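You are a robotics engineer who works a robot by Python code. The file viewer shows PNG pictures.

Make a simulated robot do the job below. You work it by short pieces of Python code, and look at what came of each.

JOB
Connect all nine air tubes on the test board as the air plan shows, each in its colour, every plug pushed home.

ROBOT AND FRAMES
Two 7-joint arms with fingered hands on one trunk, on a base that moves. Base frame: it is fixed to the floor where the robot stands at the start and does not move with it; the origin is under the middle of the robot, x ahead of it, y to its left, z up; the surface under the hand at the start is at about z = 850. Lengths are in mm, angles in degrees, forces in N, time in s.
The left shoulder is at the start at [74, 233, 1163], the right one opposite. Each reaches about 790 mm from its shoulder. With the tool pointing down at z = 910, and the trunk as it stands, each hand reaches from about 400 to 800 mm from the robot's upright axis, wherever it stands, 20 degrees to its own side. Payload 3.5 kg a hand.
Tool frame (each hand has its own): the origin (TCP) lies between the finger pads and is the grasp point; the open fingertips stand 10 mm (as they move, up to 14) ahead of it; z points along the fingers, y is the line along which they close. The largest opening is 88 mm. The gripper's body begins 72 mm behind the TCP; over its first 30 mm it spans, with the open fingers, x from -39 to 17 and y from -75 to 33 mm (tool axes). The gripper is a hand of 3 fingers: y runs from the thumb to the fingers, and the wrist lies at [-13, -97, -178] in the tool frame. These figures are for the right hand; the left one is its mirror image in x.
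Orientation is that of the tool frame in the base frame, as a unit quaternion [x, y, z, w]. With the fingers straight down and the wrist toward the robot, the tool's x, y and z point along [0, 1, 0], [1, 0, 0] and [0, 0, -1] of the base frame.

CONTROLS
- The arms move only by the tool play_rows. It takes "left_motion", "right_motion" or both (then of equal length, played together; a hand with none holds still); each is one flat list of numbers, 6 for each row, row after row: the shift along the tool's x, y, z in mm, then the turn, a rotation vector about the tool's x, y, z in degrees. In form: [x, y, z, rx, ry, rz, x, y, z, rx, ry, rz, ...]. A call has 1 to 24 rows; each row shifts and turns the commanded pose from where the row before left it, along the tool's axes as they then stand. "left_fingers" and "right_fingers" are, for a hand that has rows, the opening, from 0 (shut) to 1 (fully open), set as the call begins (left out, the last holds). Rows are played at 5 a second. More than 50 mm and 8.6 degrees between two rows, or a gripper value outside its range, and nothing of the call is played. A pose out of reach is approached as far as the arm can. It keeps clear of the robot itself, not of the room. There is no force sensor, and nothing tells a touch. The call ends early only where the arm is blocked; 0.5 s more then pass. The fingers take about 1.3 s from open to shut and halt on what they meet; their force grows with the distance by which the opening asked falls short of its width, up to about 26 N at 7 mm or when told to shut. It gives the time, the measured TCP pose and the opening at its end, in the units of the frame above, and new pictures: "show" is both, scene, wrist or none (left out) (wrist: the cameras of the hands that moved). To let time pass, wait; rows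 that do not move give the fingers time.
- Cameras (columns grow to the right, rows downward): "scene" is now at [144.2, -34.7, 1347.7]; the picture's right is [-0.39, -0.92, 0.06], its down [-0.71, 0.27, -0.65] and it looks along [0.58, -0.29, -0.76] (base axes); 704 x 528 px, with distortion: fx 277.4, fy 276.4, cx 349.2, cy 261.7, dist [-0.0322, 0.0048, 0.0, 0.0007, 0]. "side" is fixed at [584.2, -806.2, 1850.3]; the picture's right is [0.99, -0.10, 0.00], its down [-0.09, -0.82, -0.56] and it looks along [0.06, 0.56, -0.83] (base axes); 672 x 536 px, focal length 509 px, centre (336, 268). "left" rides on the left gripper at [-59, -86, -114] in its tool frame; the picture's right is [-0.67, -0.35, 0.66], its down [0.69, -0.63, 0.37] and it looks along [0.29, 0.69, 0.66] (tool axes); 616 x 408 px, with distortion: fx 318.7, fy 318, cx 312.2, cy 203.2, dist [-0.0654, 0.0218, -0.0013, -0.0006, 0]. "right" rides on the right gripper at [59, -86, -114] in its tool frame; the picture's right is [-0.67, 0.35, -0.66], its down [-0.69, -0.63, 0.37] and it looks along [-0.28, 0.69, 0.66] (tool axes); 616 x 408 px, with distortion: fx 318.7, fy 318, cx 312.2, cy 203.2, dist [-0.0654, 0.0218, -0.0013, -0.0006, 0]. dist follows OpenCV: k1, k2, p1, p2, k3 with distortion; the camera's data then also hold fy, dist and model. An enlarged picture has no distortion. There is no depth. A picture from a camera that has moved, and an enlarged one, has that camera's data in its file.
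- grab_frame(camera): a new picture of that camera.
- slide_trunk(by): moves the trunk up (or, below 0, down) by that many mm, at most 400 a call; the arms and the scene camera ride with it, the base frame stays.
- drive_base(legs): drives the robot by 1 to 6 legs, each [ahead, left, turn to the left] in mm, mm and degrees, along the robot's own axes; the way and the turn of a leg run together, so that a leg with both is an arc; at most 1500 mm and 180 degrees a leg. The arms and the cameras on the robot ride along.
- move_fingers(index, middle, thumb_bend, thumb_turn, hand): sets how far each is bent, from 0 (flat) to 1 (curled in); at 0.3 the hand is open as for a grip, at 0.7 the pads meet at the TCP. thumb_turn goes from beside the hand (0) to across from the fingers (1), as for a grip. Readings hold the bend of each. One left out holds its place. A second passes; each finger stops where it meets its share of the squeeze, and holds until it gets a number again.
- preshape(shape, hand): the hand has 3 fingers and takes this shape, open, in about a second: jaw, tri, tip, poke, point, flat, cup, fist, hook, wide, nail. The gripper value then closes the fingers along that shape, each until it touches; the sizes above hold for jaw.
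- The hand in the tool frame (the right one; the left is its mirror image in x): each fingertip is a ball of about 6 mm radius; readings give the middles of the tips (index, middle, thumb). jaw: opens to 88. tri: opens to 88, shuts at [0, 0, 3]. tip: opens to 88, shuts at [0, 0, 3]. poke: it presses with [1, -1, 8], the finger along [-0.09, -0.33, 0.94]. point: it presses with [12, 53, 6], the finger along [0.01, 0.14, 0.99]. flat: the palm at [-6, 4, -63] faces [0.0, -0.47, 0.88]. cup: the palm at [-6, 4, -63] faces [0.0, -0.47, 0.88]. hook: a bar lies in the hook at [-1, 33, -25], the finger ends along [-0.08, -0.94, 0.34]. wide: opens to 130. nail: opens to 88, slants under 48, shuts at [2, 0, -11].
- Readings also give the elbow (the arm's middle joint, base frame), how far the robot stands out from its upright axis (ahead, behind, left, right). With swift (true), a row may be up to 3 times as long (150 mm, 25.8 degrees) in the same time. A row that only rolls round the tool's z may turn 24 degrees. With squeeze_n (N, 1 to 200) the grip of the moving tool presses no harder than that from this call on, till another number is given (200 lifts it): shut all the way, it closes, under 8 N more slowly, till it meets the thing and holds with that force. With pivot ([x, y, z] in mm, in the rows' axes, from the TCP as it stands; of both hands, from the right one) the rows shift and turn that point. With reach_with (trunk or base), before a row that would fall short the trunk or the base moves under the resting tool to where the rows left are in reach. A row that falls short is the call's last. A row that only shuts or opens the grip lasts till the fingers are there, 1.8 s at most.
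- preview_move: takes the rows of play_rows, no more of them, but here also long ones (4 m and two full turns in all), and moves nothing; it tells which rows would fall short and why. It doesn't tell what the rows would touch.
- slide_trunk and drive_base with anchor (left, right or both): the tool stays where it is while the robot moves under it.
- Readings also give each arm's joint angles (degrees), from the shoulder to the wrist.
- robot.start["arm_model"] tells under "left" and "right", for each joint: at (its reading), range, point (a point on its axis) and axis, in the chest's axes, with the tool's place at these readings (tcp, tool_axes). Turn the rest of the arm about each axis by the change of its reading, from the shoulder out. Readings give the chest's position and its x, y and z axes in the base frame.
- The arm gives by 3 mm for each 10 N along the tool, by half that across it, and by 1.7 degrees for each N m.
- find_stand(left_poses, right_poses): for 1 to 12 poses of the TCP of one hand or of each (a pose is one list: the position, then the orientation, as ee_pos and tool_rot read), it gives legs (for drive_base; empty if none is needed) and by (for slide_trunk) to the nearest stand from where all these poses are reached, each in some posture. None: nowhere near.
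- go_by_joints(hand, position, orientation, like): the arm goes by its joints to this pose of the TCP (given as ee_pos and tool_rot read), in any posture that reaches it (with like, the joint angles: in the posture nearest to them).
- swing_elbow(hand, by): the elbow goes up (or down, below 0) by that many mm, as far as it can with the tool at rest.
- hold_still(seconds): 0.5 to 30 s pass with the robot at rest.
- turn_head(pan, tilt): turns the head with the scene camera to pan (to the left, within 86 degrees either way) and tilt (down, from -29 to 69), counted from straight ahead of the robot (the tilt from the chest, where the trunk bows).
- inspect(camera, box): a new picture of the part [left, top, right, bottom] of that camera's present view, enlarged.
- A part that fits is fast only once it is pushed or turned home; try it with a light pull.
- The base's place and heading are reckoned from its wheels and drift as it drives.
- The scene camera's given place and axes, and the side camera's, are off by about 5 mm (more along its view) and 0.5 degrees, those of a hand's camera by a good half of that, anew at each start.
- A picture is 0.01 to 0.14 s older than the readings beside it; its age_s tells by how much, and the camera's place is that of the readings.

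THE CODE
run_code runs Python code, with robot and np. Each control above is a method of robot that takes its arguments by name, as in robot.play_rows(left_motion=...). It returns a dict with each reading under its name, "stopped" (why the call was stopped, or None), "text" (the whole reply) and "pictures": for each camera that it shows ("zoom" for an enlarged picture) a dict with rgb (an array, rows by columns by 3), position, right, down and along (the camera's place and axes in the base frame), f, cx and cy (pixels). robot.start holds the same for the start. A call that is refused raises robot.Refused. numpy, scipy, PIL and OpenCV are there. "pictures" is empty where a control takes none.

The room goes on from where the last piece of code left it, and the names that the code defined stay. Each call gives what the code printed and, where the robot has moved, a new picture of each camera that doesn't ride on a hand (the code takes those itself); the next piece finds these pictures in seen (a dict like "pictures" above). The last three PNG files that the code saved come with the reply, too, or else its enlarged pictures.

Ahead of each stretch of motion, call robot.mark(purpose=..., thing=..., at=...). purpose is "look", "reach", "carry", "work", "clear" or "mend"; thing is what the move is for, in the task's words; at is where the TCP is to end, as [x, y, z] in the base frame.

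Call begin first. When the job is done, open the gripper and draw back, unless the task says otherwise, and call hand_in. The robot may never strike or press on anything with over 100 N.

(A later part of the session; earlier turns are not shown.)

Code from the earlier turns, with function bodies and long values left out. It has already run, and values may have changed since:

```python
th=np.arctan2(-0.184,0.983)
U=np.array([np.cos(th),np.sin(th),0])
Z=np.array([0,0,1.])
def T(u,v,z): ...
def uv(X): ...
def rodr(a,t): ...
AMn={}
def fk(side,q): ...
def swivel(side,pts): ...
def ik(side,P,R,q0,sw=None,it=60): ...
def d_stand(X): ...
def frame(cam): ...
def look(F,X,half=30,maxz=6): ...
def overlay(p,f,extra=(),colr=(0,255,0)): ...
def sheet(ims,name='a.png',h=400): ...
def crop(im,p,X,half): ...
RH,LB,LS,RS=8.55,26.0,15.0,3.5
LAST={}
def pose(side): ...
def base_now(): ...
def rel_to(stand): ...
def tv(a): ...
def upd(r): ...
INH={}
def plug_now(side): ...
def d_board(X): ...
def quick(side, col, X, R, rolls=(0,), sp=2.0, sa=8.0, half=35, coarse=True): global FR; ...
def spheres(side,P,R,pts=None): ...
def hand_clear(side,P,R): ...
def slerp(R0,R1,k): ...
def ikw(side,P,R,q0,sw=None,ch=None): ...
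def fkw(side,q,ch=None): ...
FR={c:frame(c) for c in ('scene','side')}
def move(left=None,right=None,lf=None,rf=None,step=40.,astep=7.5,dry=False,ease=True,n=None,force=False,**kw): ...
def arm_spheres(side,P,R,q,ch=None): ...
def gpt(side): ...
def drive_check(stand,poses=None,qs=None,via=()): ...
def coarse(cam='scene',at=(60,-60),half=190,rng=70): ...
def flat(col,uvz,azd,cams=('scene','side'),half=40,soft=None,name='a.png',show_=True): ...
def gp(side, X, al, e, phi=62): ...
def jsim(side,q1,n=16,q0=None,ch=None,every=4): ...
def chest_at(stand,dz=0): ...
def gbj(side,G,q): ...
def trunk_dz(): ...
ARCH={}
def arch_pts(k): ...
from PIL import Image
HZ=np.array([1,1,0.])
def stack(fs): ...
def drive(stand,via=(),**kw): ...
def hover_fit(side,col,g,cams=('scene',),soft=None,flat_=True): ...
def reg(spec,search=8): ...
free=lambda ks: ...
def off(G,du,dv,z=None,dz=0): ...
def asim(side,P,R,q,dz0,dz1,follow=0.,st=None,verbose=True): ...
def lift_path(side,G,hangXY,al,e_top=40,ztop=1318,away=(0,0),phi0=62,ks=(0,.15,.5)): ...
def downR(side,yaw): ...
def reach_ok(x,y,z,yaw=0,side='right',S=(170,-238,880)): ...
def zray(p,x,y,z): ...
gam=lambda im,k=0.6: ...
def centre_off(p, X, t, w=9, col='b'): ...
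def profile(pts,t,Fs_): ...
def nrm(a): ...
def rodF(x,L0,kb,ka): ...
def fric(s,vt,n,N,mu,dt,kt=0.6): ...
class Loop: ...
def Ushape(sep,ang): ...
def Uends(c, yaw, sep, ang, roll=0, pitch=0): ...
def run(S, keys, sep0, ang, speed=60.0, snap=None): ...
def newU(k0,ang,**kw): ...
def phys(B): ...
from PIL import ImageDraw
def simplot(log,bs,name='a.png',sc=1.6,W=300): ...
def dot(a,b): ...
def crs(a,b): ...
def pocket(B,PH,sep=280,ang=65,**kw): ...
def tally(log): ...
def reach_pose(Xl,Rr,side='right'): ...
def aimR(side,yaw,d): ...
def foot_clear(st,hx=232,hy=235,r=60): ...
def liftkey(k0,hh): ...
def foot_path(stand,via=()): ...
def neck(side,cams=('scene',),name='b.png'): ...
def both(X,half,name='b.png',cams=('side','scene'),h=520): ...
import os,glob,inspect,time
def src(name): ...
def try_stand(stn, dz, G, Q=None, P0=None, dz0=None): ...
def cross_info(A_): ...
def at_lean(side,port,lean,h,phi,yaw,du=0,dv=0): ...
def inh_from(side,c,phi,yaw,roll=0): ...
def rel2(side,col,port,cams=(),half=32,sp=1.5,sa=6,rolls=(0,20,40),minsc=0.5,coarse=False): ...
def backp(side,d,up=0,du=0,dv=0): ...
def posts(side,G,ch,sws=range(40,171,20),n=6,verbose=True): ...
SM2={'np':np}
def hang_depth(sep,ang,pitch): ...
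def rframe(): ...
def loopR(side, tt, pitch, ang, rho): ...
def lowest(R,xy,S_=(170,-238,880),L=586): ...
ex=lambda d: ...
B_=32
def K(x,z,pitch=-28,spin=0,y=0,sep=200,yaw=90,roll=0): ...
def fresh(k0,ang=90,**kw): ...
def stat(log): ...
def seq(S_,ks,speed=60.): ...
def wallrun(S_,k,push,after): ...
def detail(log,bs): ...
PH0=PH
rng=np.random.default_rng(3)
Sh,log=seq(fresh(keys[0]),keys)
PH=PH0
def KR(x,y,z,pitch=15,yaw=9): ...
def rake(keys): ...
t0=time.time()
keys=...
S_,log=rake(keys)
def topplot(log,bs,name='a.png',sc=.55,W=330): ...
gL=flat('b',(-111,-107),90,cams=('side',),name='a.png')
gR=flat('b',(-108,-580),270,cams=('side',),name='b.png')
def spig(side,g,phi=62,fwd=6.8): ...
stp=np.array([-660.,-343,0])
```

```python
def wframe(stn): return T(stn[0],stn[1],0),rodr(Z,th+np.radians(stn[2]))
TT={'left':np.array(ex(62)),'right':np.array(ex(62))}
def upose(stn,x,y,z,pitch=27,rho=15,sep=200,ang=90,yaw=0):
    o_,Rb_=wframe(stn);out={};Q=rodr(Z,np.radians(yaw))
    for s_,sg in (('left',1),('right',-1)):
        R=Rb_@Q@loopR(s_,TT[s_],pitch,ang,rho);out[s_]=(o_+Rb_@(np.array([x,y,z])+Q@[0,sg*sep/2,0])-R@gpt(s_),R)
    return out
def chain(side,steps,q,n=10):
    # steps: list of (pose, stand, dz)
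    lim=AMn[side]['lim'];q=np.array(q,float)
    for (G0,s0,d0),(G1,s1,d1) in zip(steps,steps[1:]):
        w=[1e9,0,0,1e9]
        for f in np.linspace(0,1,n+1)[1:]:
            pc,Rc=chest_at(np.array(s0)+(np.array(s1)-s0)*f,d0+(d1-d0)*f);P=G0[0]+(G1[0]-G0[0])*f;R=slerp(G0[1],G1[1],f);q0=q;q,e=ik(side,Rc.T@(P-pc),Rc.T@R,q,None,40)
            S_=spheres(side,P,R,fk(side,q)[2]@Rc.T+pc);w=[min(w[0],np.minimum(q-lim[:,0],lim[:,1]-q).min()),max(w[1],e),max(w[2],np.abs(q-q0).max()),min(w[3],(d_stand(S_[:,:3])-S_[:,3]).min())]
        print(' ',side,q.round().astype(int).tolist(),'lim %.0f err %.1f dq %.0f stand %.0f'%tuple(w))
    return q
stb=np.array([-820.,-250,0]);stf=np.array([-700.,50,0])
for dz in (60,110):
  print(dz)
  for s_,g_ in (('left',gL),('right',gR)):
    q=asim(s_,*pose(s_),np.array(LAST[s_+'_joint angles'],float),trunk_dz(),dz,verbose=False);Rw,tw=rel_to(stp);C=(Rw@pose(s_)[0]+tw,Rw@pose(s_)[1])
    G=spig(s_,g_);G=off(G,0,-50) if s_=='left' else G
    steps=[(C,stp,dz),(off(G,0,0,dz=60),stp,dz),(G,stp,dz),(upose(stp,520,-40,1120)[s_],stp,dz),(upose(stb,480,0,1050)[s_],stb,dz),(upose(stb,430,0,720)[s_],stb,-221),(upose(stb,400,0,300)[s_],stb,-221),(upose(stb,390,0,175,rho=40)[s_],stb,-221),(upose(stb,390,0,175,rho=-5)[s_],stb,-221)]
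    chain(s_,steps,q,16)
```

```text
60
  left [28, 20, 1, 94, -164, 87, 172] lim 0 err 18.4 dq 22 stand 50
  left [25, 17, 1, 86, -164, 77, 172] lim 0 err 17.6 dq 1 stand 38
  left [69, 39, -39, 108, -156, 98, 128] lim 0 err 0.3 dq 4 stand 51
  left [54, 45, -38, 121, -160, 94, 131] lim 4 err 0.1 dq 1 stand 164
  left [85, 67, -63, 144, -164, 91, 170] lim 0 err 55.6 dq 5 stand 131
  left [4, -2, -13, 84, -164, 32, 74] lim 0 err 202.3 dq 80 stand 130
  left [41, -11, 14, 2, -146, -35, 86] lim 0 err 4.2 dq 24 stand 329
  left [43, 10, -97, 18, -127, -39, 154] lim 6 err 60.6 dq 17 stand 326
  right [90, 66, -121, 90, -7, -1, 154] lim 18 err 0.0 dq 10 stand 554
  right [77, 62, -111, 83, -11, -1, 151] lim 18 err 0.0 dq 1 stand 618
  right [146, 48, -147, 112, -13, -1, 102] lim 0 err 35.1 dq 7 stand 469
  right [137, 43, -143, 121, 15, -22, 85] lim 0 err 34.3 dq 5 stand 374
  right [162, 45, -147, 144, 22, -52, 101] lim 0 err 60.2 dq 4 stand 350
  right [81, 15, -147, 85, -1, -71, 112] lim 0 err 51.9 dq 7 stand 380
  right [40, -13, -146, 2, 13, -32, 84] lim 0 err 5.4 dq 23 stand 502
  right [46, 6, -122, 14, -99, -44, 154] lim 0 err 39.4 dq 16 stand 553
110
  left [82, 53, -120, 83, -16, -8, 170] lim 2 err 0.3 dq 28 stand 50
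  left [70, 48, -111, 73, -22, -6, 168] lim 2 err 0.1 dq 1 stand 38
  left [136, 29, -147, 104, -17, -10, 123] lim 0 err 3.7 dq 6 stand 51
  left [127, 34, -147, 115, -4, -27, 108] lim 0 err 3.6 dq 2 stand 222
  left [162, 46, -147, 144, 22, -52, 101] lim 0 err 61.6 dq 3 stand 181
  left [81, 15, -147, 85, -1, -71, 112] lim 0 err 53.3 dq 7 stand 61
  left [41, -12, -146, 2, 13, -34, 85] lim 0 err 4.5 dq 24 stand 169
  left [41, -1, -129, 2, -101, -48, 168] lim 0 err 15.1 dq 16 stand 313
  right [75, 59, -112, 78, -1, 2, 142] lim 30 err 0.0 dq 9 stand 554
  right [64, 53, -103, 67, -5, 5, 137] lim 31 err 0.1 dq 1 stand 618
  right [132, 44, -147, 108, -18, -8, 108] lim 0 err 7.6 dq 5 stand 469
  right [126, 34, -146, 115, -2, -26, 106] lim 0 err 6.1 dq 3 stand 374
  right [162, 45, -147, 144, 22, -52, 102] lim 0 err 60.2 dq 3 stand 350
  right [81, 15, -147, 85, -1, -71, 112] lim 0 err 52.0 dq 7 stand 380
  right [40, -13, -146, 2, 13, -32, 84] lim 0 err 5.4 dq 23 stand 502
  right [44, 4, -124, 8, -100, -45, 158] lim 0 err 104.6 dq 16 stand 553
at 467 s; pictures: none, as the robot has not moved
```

```python
def chain(side,steps,q,n=10,verbose=True):
    lim=AMn[side]['lim'];q=np.array(q,float)
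    for (G0,s0,d0,w0),(G1,s1,d1,w1) in zip(steps,steps[1:]):
        w=[1e9,0,0,1e9]
        for f in np.linspace(0,1,n+1)[1:]:
            pc,Rc=chest_at(np.array(s0)+(np.array(s1)-s0)*f,d0+(d1-d0)*f);P=G0[0]+(G1[0]-G0[0])*f;R=slerp(G0[1],G1[1],f);q0=q;q,e=ik(side,Rc.T@(P-pc),Rc.T@R,q,None if w1 is None else w0+(w1-w0)*f,40)
            pts=fk(side,q)[2];S_=spheres(side,P,R,pts@Rc.T+pc);w=[min(w[0],np.minimum(q-lim[:,0],lim[:,1]-q).min()),max(w[1],e),max(w[2],np.abs(q-q0).max()),min(w[3],(d_stand(S_[:,:3])-S_[:,3]).min())]
        if verbose: print(' ',side,q.round().astype(int).tolist(),'lim %.0f err %.1f dq %.0f stand %.0f'%tuple(w),'sw %.0f'%swivel(side,pts))
    return q
dz=90
for s_,g_ in (('right',gR),):
    G=spig(s_,g_)
    steps=[(G,stp,dz,75),(G,stp,dz,75),(upose(stp,520,-40,1120)[s_],stp,dz,75),(upose(stb,480,0,950)[s_],stb,dz,75),(upose(stb,470,0,600)[s_],stb,-221,75),(upose(stb,420,0,300)[s_],stb,-221,None),(upose(stb,390,0,190,rho=40)[s_],stb,-221,None),(upose(stb,390,0,190,rho=0)[s_],stb,-221,None)]
    for q in ([34,47,-40,72,82,-40,32],[34,47,-40,72,-110,38,-140]):
        print('branch');chain(s_,steps,q,16)
```

```text
branch
  right [36, 49, -45, 74, 83, -36, 34] lim 70 err 0.0 dq 5 stand 618 sw 75
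  right [64, 56, -46, 111, 85, -78, -3] lim 33 err 0.0 dq 4 stand 469 sw 75
  right [49, 47, -60, 111, 53, -64, 4] lim 30 err 0.2 dq 2 stand 355 sw 75
  right [53, 53, -54, 135, 45, -82, 18] lim 9 err 0.1 dq 2 stand 343 sw 75
  right [31, 31, -64, 83, -15, -32, 16] lim 11 err 0.0 dq 5 stand 413 sw 66
  right [31, 0, -53, 32, -54, -39, 54] lim 23 err 0.0 dq 7 stand 590 sw 41
  right [43, 16, -96, 34, -107, -30, 129] lim 25 err 0.0 dq 9 stand 596 sw 102
branch
  right [36, 49, -45, 74, -116, 36, -165] lim 7 err 0.0 dq 25 stand 618 sw 75
  right [66, 55, -47, 108, -138, 78, -172] lim 0 err 198.5 dq 4 stand 469 sw 75
  right [51, 46, -60, 111, -162, 65, -172] lim 0 err 194.6 dq 2 stand 355 sw 75
  right [66, 43, -56, 139, -164, 136, -172] lim 0 err 283.5 dq 29 stand 343 sw 75
  right [105, -23, -147, 97, -164, 68, -63] lim 0 err 272.7 dq 82 stand 300 sw 165
  right [58, -8, -147, 33, -164, 53, -110] lim 0 err 242.7 dq 8 stand 341 sw 143
  right [77, -13, -147, 67, -164, 57, -66] lim 0 err 327.5 dq 3 stand 421 sw 146
at 467 s; pictures: none, as the robot has not moved
```

```python
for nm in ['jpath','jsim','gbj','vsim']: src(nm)
dz=90
Q={s_:asim(s_,*pose(s_),np.array(LAST[s_+'_joint angles'],float),trunk_dz(),dz) for s_ in ('left','right')}
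stp=np.array([-660.,-365,0]);via=[(-660,300,0),(-690,200,0),(-690,-200,0)]
print(foot_path(stp,via))
```

```text
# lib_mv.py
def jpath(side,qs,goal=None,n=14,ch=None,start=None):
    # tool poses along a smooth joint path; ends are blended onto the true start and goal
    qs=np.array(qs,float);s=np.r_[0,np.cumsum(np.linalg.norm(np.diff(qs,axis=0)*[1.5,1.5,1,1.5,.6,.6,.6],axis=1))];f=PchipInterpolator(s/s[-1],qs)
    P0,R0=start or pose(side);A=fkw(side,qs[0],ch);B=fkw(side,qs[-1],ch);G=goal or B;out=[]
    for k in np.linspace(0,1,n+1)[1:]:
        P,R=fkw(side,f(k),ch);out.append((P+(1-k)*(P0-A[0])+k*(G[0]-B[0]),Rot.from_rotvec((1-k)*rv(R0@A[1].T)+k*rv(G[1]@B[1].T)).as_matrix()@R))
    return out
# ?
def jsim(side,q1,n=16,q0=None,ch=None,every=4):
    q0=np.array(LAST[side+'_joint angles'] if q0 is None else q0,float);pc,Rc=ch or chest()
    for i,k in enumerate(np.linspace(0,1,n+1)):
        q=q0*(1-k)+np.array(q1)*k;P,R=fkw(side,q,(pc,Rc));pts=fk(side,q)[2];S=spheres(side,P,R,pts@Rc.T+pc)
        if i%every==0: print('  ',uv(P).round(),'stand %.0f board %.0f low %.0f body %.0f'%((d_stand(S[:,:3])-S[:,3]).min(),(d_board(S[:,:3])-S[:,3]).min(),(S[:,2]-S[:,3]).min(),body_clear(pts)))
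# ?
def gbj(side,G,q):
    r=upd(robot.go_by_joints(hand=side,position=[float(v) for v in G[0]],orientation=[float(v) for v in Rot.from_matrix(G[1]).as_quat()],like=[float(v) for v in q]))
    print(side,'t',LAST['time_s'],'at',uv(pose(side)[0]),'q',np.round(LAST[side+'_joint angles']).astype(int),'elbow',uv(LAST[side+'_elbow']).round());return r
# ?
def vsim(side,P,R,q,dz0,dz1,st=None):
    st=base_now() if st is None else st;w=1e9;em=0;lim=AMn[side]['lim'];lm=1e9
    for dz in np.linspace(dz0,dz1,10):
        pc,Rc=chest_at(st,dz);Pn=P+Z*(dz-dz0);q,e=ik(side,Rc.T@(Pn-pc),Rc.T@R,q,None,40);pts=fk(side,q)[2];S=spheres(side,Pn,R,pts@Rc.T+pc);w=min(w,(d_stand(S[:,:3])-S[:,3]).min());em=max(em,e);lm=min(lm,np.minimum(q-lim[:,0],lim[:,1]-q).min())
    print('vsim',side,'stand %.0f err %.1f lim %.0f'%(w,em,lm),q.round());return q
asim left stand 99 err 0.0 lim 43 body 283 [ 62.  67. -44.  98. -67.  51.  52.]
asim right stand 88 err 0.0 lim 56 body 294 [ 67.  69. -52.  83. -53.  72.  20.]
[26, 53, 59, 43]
at 467 s; pictures: none, as the robot has not moved
```

```python
Rw,tw=rel_to(stp)
robot.mark(purpose='mend',thing='spare blue tube on the bench, to fetch the fallen blue tube with',at=spig('right',gR)[0].tolist())
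upd(robot.slide_trunk(by=dz-trunk_dz(),anchor='both'));print(trunk_dz())
via=[(-665,290,0),(-690,150,0),(-690,-200,0)];print(foot_path(stp,via))
o_=drive_check(stp,via=via)
assert min(v_[0] for v_ in o_.values())>30 and min(v_[2] for v_ in o_.values())>1130
drive(stp,via=via)
coarse('scene',at=(60,-60),half=260,rng=45);o_=reg({'scene':free(['GRIPA','GRIPB','TUCKA','TUCKB','3A','4A','3B','4B'])})
```

```text
90.0
[23, 54, 59, 43]
drive [[-115.0, -48.0, -3.0], [-25.0, -140.0, 0.0], [0.0, -350.0, 0.0], [30.0, -165.0, 0.0]] stand/board/lowest {'left': (66, 273, 1169), 'right': (67, 243, 1170)}
t 475.7 base [-651.5  -372.86    0.61] L [-108.78 -219.97 1188.4 ] R [-104.75 -555.15 1188.  ]
coarse: score 3.4 turn 0.0 du 1 dv -3
base [-655.17 -363.41    0.12] new obs 8 max res 0.12
[('scene', 'GRIPA'), ('scene', 'GRIPB'), ('scene', 'TUCKA'), ('scene', 'TUCKB'), ('scene', '3A'), ('scene', '4A'), ('scene', '3B'), ('scene', '4B')] ZB 895.37 [-111.15 -215.19 1188.4 ] [-109.99 -550.39 1188.  ]
at 476 s; pictures: scene, side, 1806_zoom.png, 1807_zoom.png, 1808_zoom.png
```

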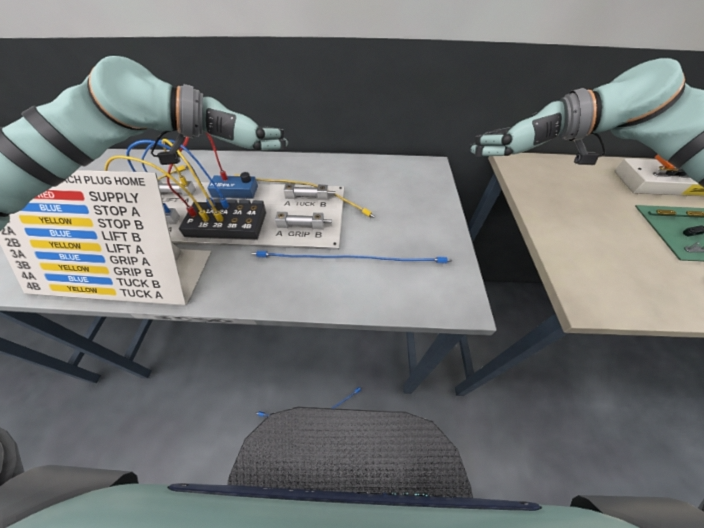

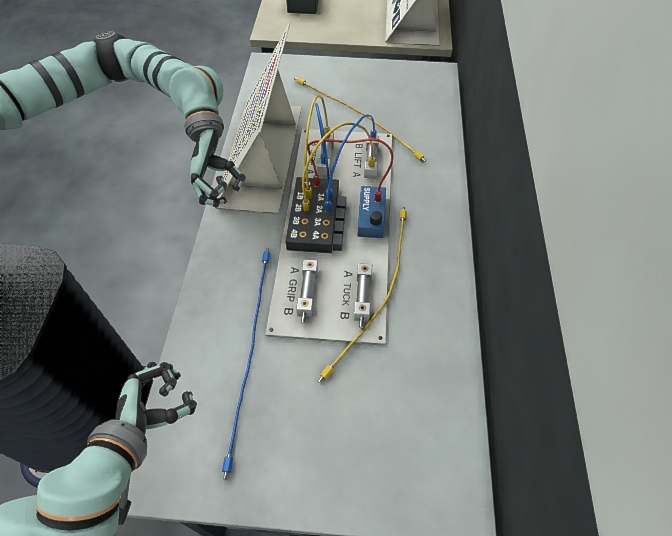

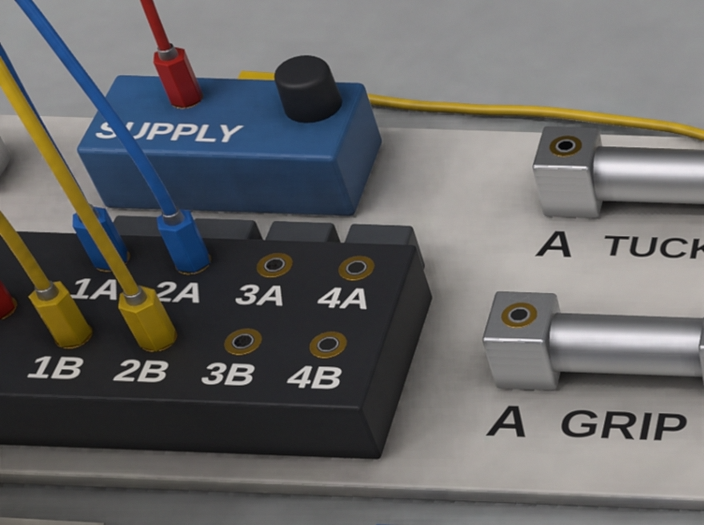

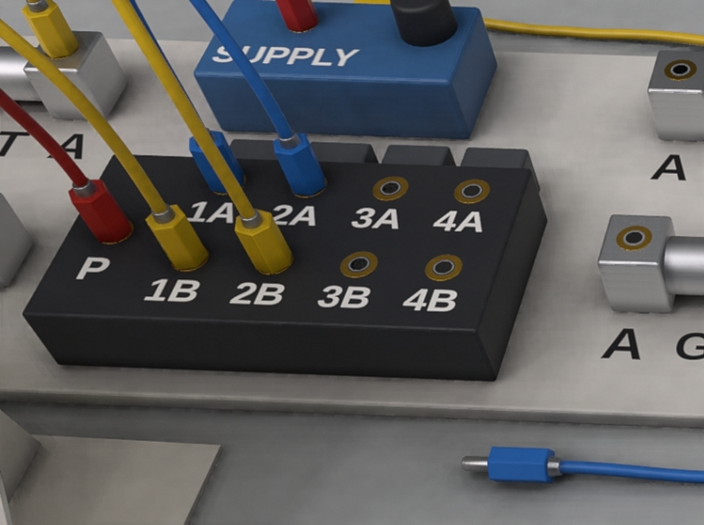

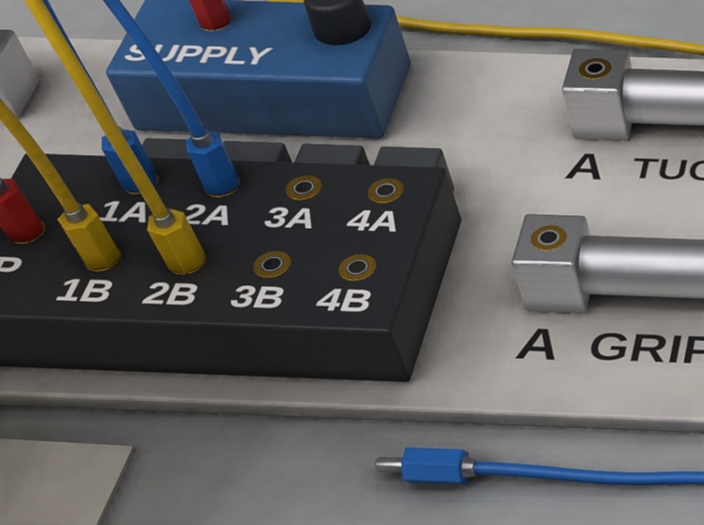

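```python
st=base_now()
gL,gR=stack([lambda:flat('b',(-111,-107),90),lambda:flat('b',(-108,-580),270)])
HV={'right':spig('right',gR),'left':off(spig('left',gL),0,-50)}
HV={'right':off(HV['right'],0,0,dz=32),'left':off(HV['left'],0,0,dz=60)};QH={}
for s_ in HV:
    QH[s_],e=ikw(s_,*HV[s_],[34,47,-40,72,82,-40,32],75);print(s_,LAST[s_+'_joint angles'],QH[s_].round(),e);jsim(s_,QH[s_],every=2)
```

```text
[-110.71 -107.38  856.91] a [-0.005, 1.0, 0.007] tip [-110.86  -79.98  857.1 ] inl 0.56 n 78 sc 6.8 sd [0.73 0.36 0.91] [0.87 0.52 1.37] off [[0.0, 0.0], [0.2, -0.1]]
 [-106.62 -581.03  856.85] a [0.004, -1.0, 0.016] tip [-106.52 -608.42  857.29] inl 0.56 n 82 sc 8.6 sd [0.61 0.44 0.89] [0.91 0.47 1.38] off [[0.0, 0.0], [0.1, 0.5]]
Traceback (most recent call last):
  File "code344", line 6, in <module>
    QH[s_],e=ikw(s_,*HV[s_],[34,47,-40,72,82,-40,32],75);print(s_,LAST[s_+'_joint angles'],QH[s_].round(),e);jsim(s_,QH[s_],every=2)
    ^^^^^^^^
ValueError: too many values to unpack (expected 2)
at 476 s; pictures: a.png
```

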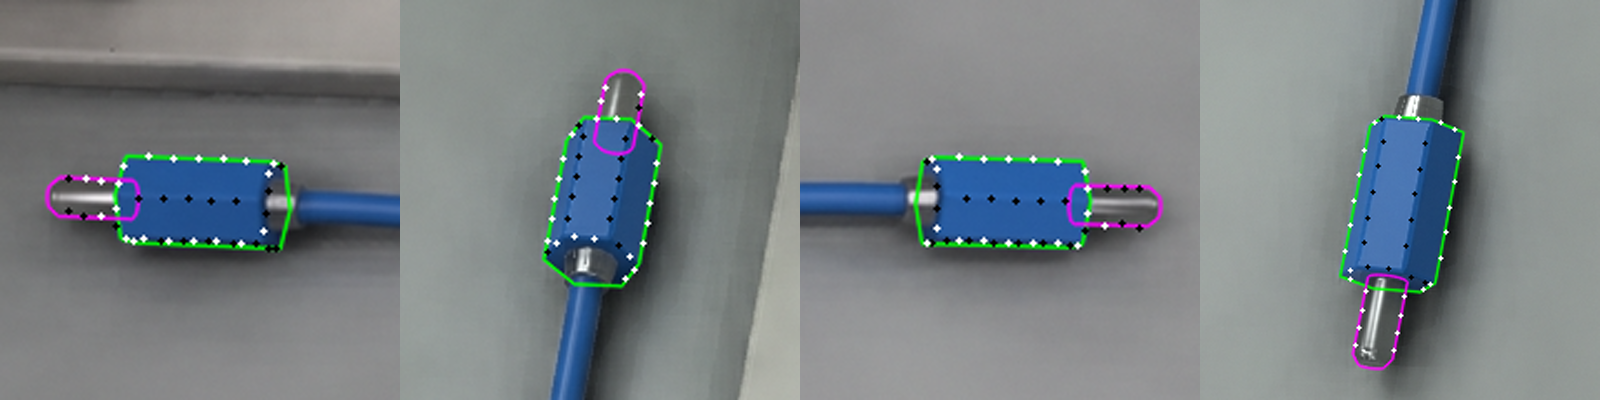

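```python
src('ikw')
for s_ in HV:
    QH[s_]=ikw(s_,*HV[s_],[34,47,-40,72,82,-40,32],75);print(s_,LAST[s_+'_joint angles'],QH[s_].round());jsim(s_,QH[s_],every=2)
```

```text
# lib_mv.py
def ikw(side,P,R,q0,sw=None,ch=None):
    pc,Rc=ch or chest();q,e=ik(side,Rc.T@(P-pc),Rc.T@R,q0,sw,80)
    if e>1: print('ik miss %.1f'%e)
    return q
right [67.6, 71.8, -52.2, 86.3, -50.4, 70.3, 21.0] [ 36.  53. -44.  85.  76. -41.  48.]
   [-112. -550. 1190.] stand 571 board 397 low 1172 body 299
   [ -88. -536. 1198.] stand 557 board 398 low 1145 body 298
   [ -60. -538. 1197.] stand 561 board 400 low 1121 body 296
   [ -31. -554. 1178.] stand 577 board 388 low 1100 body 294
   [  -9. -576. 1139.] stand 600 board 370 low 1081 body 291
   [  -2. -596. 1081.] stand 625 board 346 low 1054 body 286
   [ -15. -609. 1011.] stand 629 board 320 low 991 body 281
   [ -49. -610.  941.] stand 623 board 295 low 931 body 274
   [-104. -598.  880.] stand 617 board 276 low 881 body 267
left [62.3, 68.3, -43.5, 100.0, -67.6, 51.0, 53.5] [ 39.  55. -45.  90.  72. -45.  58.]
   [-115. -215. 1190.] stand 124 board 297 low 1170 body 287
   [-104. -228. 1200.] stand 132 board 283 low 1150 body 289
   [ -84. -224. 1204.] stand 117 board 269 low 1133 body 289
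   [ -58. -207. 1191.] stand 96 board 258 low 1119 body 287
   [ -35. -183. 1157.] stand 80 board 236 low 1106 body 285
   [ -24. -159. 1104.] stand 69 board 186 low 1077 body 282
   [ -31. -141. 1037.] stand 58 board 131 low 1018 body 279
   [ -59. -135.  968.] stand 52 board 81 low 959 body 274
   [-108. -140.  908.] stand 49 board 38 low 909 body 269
at 476 s; pictures: none, as the robot has not moved
```

```python
robot.mark(purpose='mend',thing='spare blue tube, right-hand plug (to fetch the fallen tube with)',at=spig('right',gR)[0].tolist())
gbj('right',HV['right'],QH['right'])
gR=hover_fit('right','b',gR,cams=('side',))
```

```text
right t 478.9 at [-102.9  -597.97  880.7 ] q [ 36  54 -44  86  75 -42  50] elbow [-457. -815. 1091.]
 [-106.26 -580.4   857.75] a [0.011, -1.0, 0.003] tip [-105.95 -607.8   857.83] inl 0.62 n 69 sc 15.9 sd [0.41 0.12 0.75] [0.84 0.44 1.34] off [[0.0, 0.0], [-0.2, 1.3]]
at 479 s; pictures: scene, side, a.png
```

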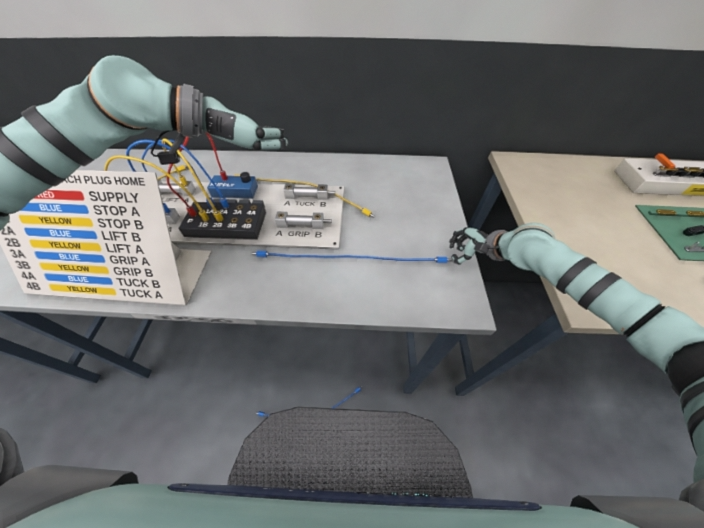

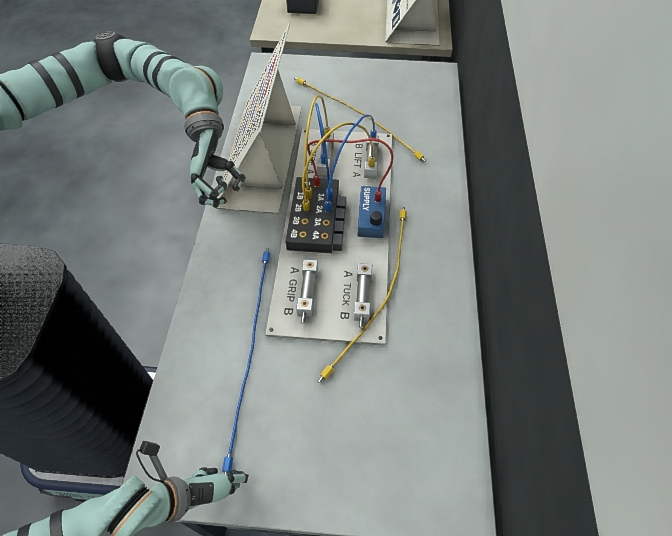

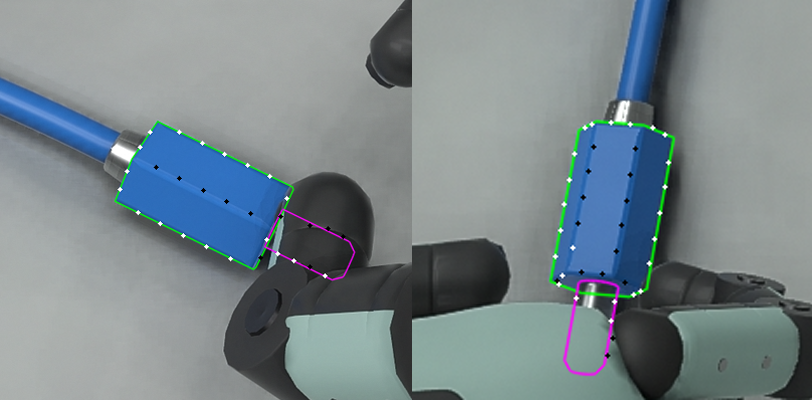

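```python
def spstate(side,g):
    P,R=FR[side]['tool'];c=R.T@(g['X']-P);Rh=R.T@g['R'];t=np.array(LAST[side+'_fingertips'])[::2];INH[side]=(c,Rh);tt=-Rh[:,2];q=(t-c)@Rh
    TT[side]=tt*([1,1,1] if side=='right' else [-1,1,1])
    mid=(t.mean(0)-c);mid=mid-Rh[:,2]*(mid@Rh[:,2]);dn=np.cross(tt,[0,1,0])*(1 if side=='right' else -1)
    print(side,'exit %.1f yaw %.1f'%(np.degrees(np.arctan2(abs(tt[0]),tt[2])),np.degrees(np.arcsin(tt[1]))),'tips along',q[:,2].round(1),'radial',np.hypot(q[:,0],q[:,1]).round(1),'tips beyond axis %.1f'%(mid@dn),'tips',t.tolist(),'inl %.2f n %d'%(g['inl'],g.get('n',0)))
def spchk(sides=('left','right'),sa=12,sp=3,name='a.png',coarse=True):
    ims=[];out={}
    for s_ in sides:
        X,Rp=plug_now(s_);p,g=quick(s_,'b',X,Rp,rolls=(0,20,40),sp=sp,sa=sa,half=36,coarse=coarse);spstate(s_,g);ims.append(crop(overlay(dict(p,rgb=gam(p['rgb'],.65)),g),p,X,36));out[s_]=g
    sheet(ims,name,420);return out
def sppinch(side,g,sq=8,dz=-1):
    G=spig(side,g);move(**{side:[off(G,0,0,dz=dz)]},step=11)
    upd(robot.play_rows(**{side+'_motion':[0]*6,side+'_fingers':0},squeeze_n=sq))
    P,R=pose(side);INH[side]=(R.T@(g['X']-P),R.T@g['R']);return spchk((side,))
g_=sppinch('right',dict(gR,X=gR['X']-Z*0.7))
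```

```text
right t 480.3 at [-103.36 -598.33  847.  ] miss [-0.38 -0.58 -0.22] 0.17 deg grip 23.0 q [ 35  50 -45  80  76 -38  43] elbow [-457. -801. 1079.]
right exit 60.1 yaw -1.0 tips along [19.8 21.2] radial [8.5 8.6] tips beyond axis 0.9 tips [[3.1, 6.6, -11.1], [1.5, -10.3, -11.6]] inl 0.86 n 28
at 482 s; pictures: scene, side, a.png
```

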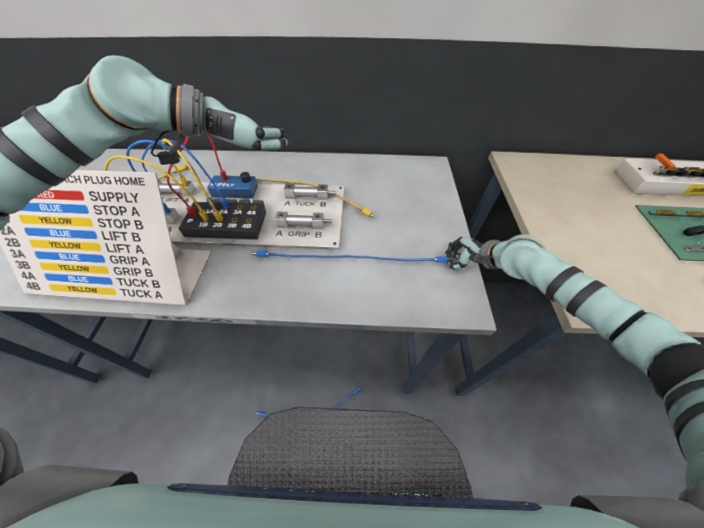

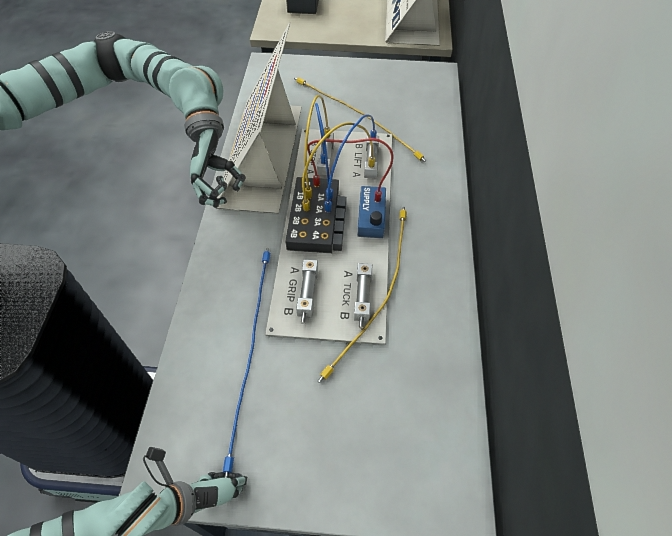

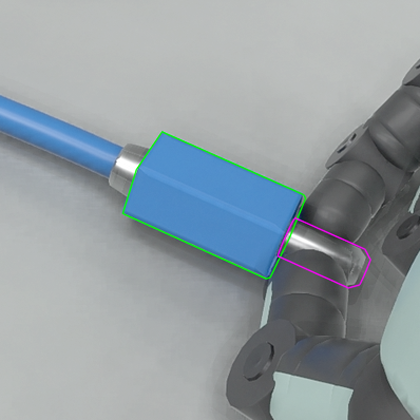

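```python
def spview(sides,cams=('scene',),name='b.png',half=20):
    ims=[]
    for s_ in sides:
        X,Rp=plug_now(s_);Xc=X+Rp[:,2]*18
        for c in (s_,)+tuple(cams):
            p=look(frame(c),Xc,half)
            if p is not None: ims.append(crop(gam(p['rgb'],.6),p,Xc,half))
    sheet(ims,name,420)
spview(['right'],('scene','side'))
```

```text
at 482 s; pictures: b.png
```

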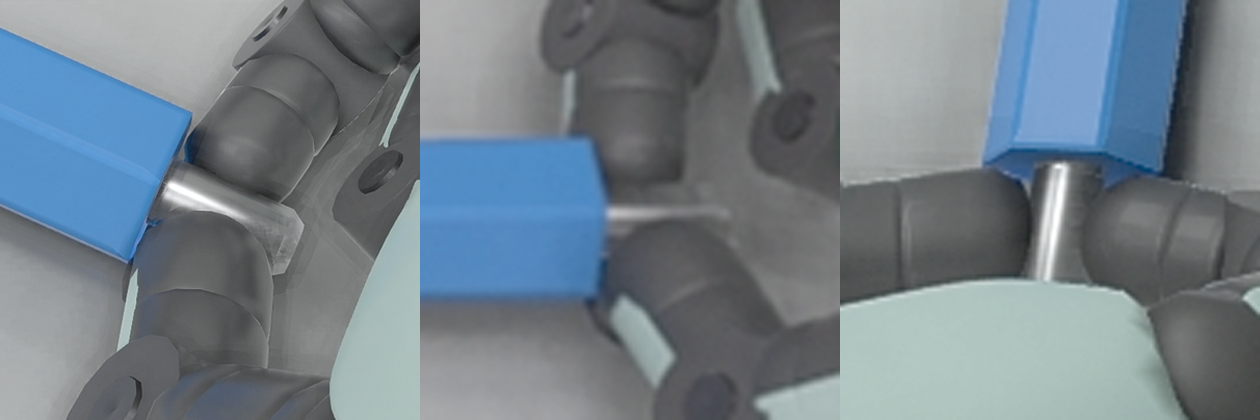

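```python
G=pose('right');move(right=[off(G,0,-15,dz=8),off(G,0,-48,dz=14)],step=14)
g_=spchk(('right',),name='b.png')
gL=flat('b',(-111,-155),90)
```

```text
right t 483.3 at [-103.51 -647.55  860.6 ] miss [-0.32 -1.28 -0.5 ] 0.44 deg grip 2.2 q [ 34  55 -43  78  89 -38  31] elbow [-465. -820. 1095.]
right exit 57.9 yaw -5.6 tips along [19.4 20.9] radial [5.8 8.4] tips beyond axis -1.5 tips [[3.9, 5.1, -10.0], [2.0, -8.6, -12.3]] inl 0.93 n 28
 [-110.34 -156.48  856.97] a [0.028, 1.0, 0.001] tip [-109.58 -129.09  856.99] inl 0.49 n 77 sc 7.0 sd [0.72 0.31 0.91] [0.89 0.52 1.32] off [[0.0, 0.0], [0.1, 0.1]]
at 483 s; pictures: scene, side, b.png, a.png
```

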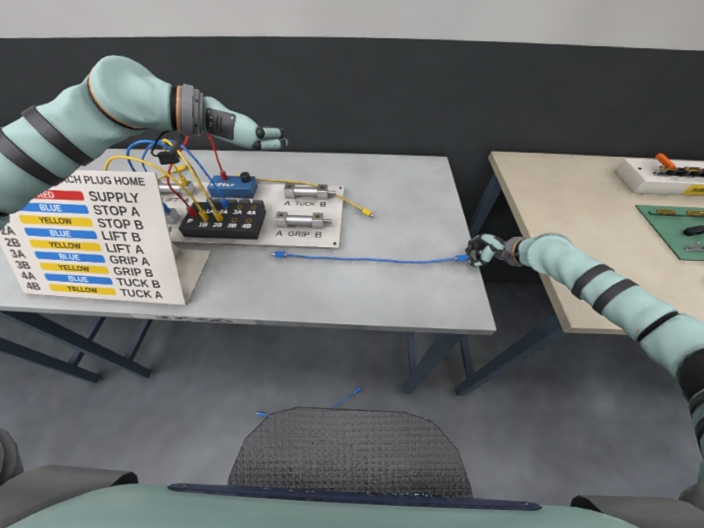

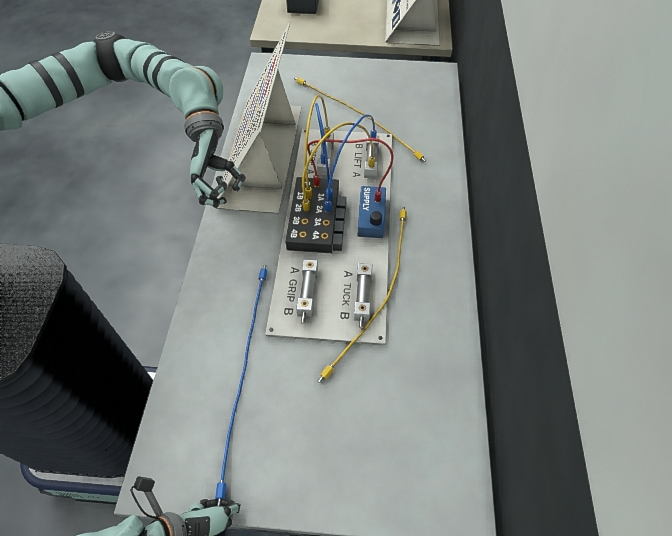

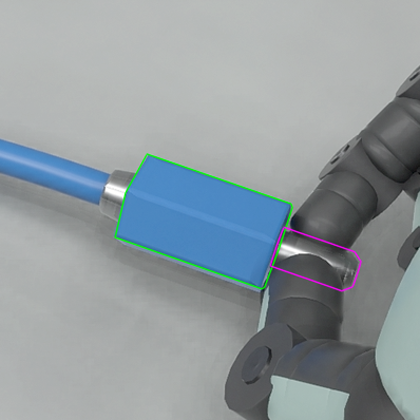

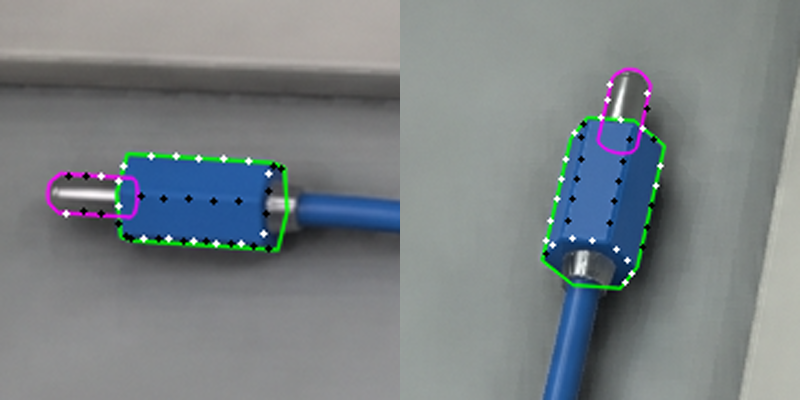

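```python
spview(['right'],('scene','side'));print(LAST['right_bend'],LAST['right_grip_width'])
```

```text
[0.75, 1.0, 0.5, 1.0] 2.2
at 483 s; pictures: b.png
```

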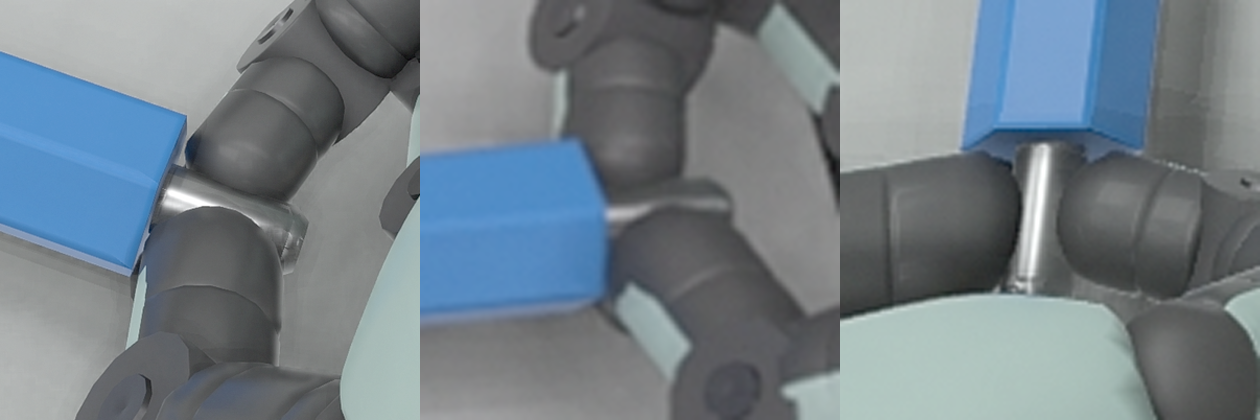

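```python
c0=INH['right'][0].copy()
HV['left']=off(spig('left',gL),0,0,dz=32);QH['left']=ikw('left',*HV['left'],[34,47,-40,72,82,-40,32],75);jsim('left',QH['left'],every=4)
tcs=[]
for k_ in np.linspace(0,1,17):
    q=np.array(LAST['left_joint angles'])*(1-k_)+QH['left']*k_;P,R=fkw('left',q);S_,_=arm_spheres('left',P,R,q);tcs.append(min((np.linalg.norm(S_[:,None,:3]-arch_pts(a_)[None],axis=2).min(1)-S_[:,3]-3).min() for a_ in ARCH))
print('tubes',min(tcs));assert min(tcs)>30
robot.mark(purpose='mend',thing='spare blue tube, left-hand plug (to fetch the fallen tube with)',at=spig('left',gL)[0].tolist())
gbj('left',HV['left'],QH['left'])
g_=spchk(('right',),name='b.png');print(INH['right'][0]-c0)
gL=hover_fit('left','b',gL,cams=('side',))
```

```text
[-114. -215. 1190.] stand 124 board 297 low 1170 body 288
   [ -80. -222. 1198.] stand 110 board 262 low 1128 body 289
   [ -29. -180. 1143.] stand 69 board 221 low 1092 body 285
   [ -26. -138. 1014.] stand 48 board 108 low 995 body 277
   [-107. -139.  880.] stand 38 board 24 low 881 body 265
tubes 107.63568189420107
left t 486.7 at [-106.62 -138.59  880.7 ] q [ 38  52 -46  86  74 -42  50] elbow [-451.   85. 1092.]
right exit 58.3 yaw -6.2 tips along [19.6 20.9] radial [5.6 8.9] tips beyond axis -1.9 tips [[3.9, 5.1, -10.0], [2.0, -8.6, -12.3]] inl 0.82 n 28
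[-0.1   0.11  0.36]
 [-110.89 -156.59  857.8 ] a [0.033, 0.999, -0.016] tip [-109.97 -129.21  857.35] inl 0.75 n 65 sc 15.9 sd [0.35 0.2  0.72] [0.84 0.46 1.19] off [[0.0, 0.0], [0.6, 0.9]]
at 487 s; pictures: scene, side, b.png, a.png
```

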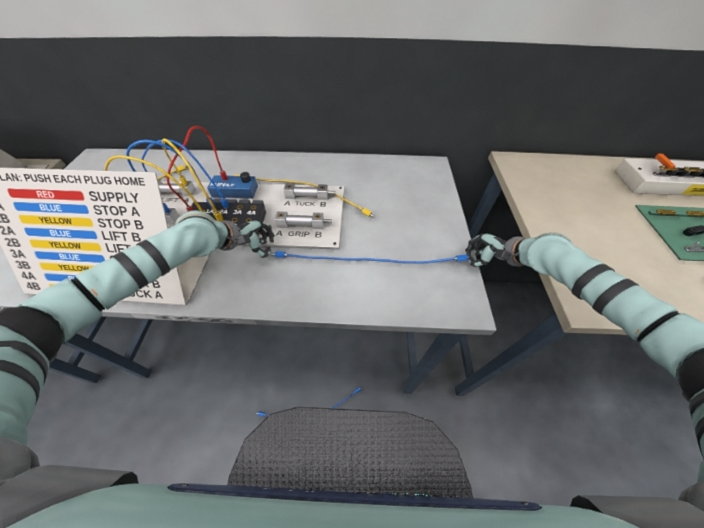

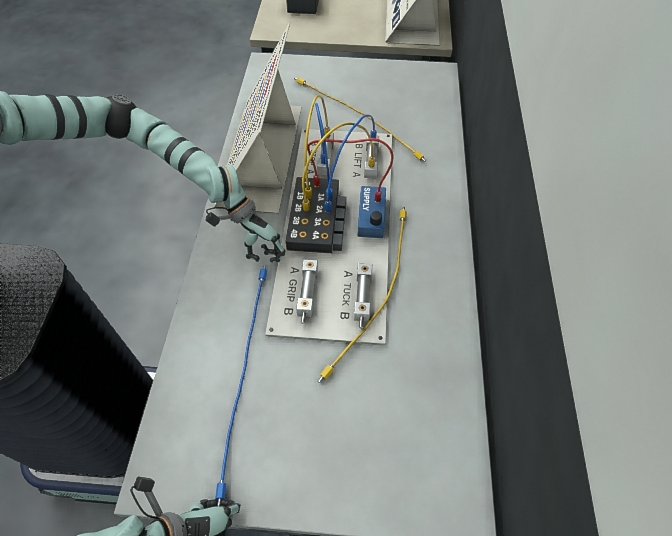

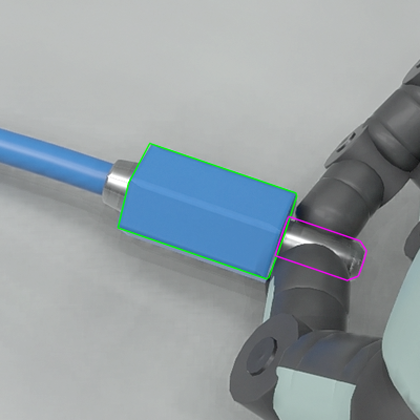

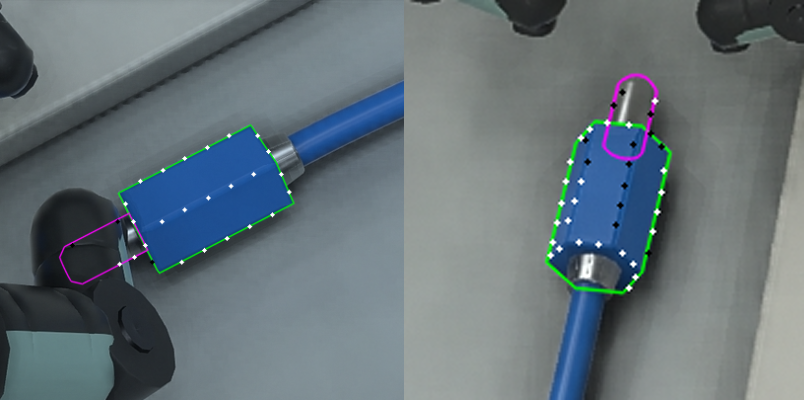

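```python
for phi in (62,68):
    G=off(spig('left',dict(gL,X=gL['X']-Z*.7),phi),0,0,dz=-1);S_=spheres('left',*G);db=d_board(S_[:,:3])-S_[:,3]
    print(phi,[(i,round(db[i]),uv(S_[i,:3]).round().tolist()) for i in np.argsort(db)[:4]])
p_=look(frame('scene'),T(-95,-140,870),55);Image.fromarray(gam(p_['rgb'],.7)).save('a.png')
p_=look(frame('side'),T(-95,-130,875),55);Image.fromarray(gam(p_['rgb'],.7)).save('b.png')
```

```text
62 [(np.int64(15), -6, [-80.0, -135.0, 860.0]), (np.int64(10), -6, [-85.0, -117.0, 860.0]), (np.int64(9), 8, [-71.0, -130.0, 873.0]), (np.int64(11), 14, [-104.0, -119.0, 867.0])]
68 [(np.int64(15), -5, [-80.0, -135.0, 860.0]), (np.int64(10), -3, [-85.0, -118.0, 862.0]), (np.int64(9), 8, [-71.0, -132.0, 874.0]), (np.int64(11), 15, [-104.0, -120.0, 868.0])]
at 487 s; pictures: a.png, b.png
```

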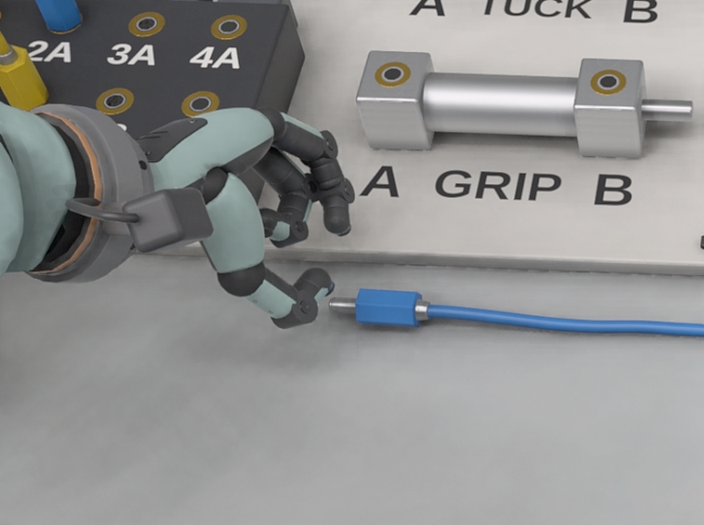

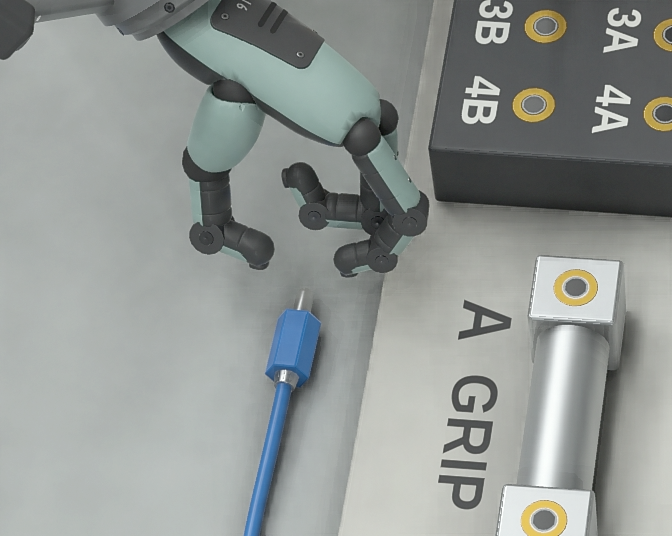

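```python
G=spig('left',dict(gL,X=gL['X']-Z*.7),62,7.5)
move(left=[off(G,-4,0,dz=12),off(G,-6,0,dz=5),off(G,-16,0,dz=4),off(G,-28,-1,dz=3.5)],step=9)
X0=gL['X']-U*17;g_=dict(gL,X=X0,R=rodr(Z,np.radians(5))@gL['R']);g_['a']=g_['R'][:,2]
gL2=hover_fit('left','b',g_,cams=('side','scene'))
```

```text
left t 488.6 at [-136.45 -140.52  849.8 ] miss [-1.27 -0.69 -1.58] 0.10 deg grip 23.4 q [ 32  52 -45  89  68 -39  52] elbow [-474.   91. 1078.]
 [-126.17 -156.4   857.14] a [-0.102, 0.995, 0.001] tip [-128.97 -129.14  857.16] inl 0.71 n 105 sc 16.8 sd [0.49 0.21 0.67] [0.71 0.44 1.01] off [[0.0, 0.0], [2.1, 0.3], [0.3, -1.7]]
at 489 s; pictures: scene, side, a.png
```

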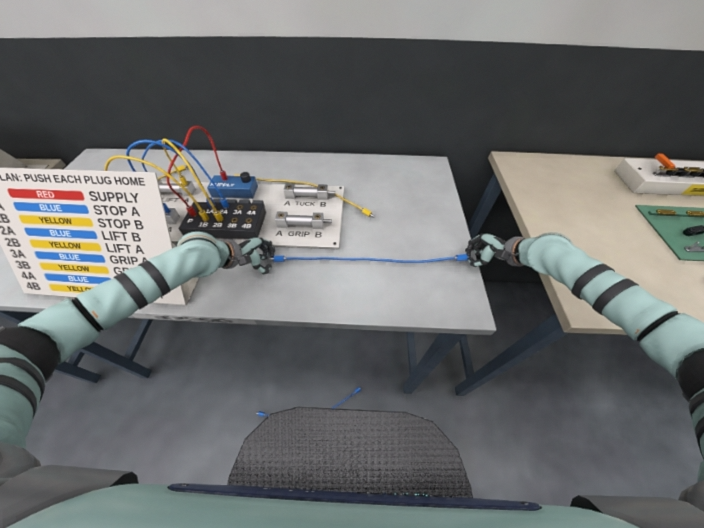

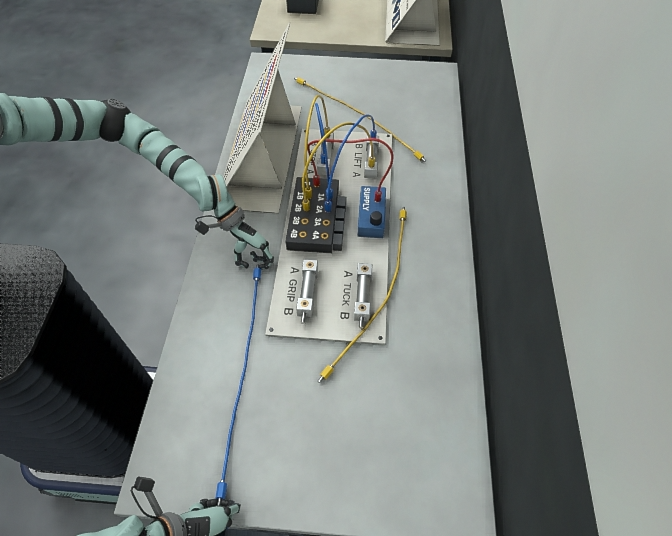

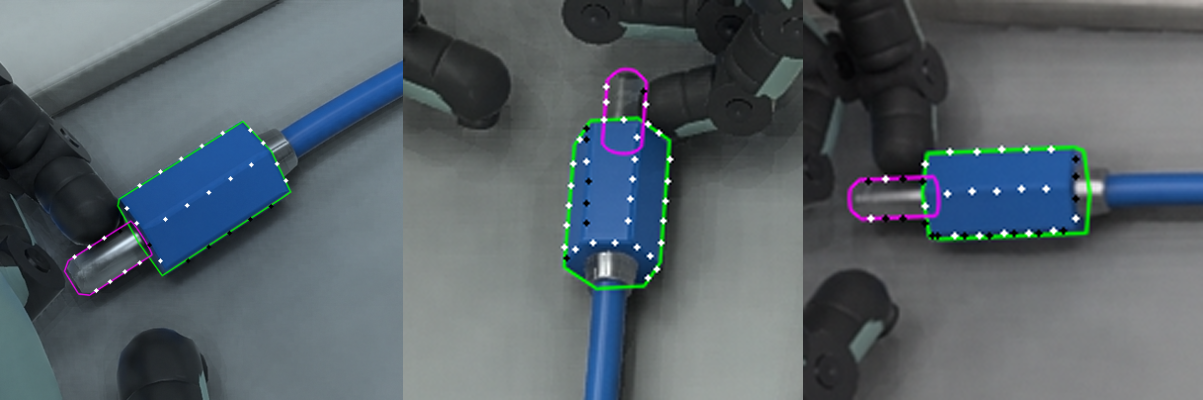

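```python
G=off(spig('left',gL2),0,0,dz=-1);print(hand_clear('left',*G))
g_=sppinch('left',dict(gL2,X=gL2['X']-U*1.0),dz=-0.7)
spview(['left'],('scene','side'))
```

```text
board 7 (part 15) stand 55
left t 489.4 at [-124.09 -138.65  849.1 ] miss [ 1.88 -0.08  1.53] 0.37 deg grip 23.4 q [ 30  49 -42  89  57 -42  65] elbow [-480.   85. 1062.]
left exit 61.4 yaw -5.7 tips along [21.3 21.5] radial [9.1 7.2] tips beyond axis -2.5 tips [[-3.1, 5.6, -11.7], [-1.1, -9.8, -11.7]] inl 0.93 n 28
at 491 s; pictures: scene, side, a.png, b.png
```

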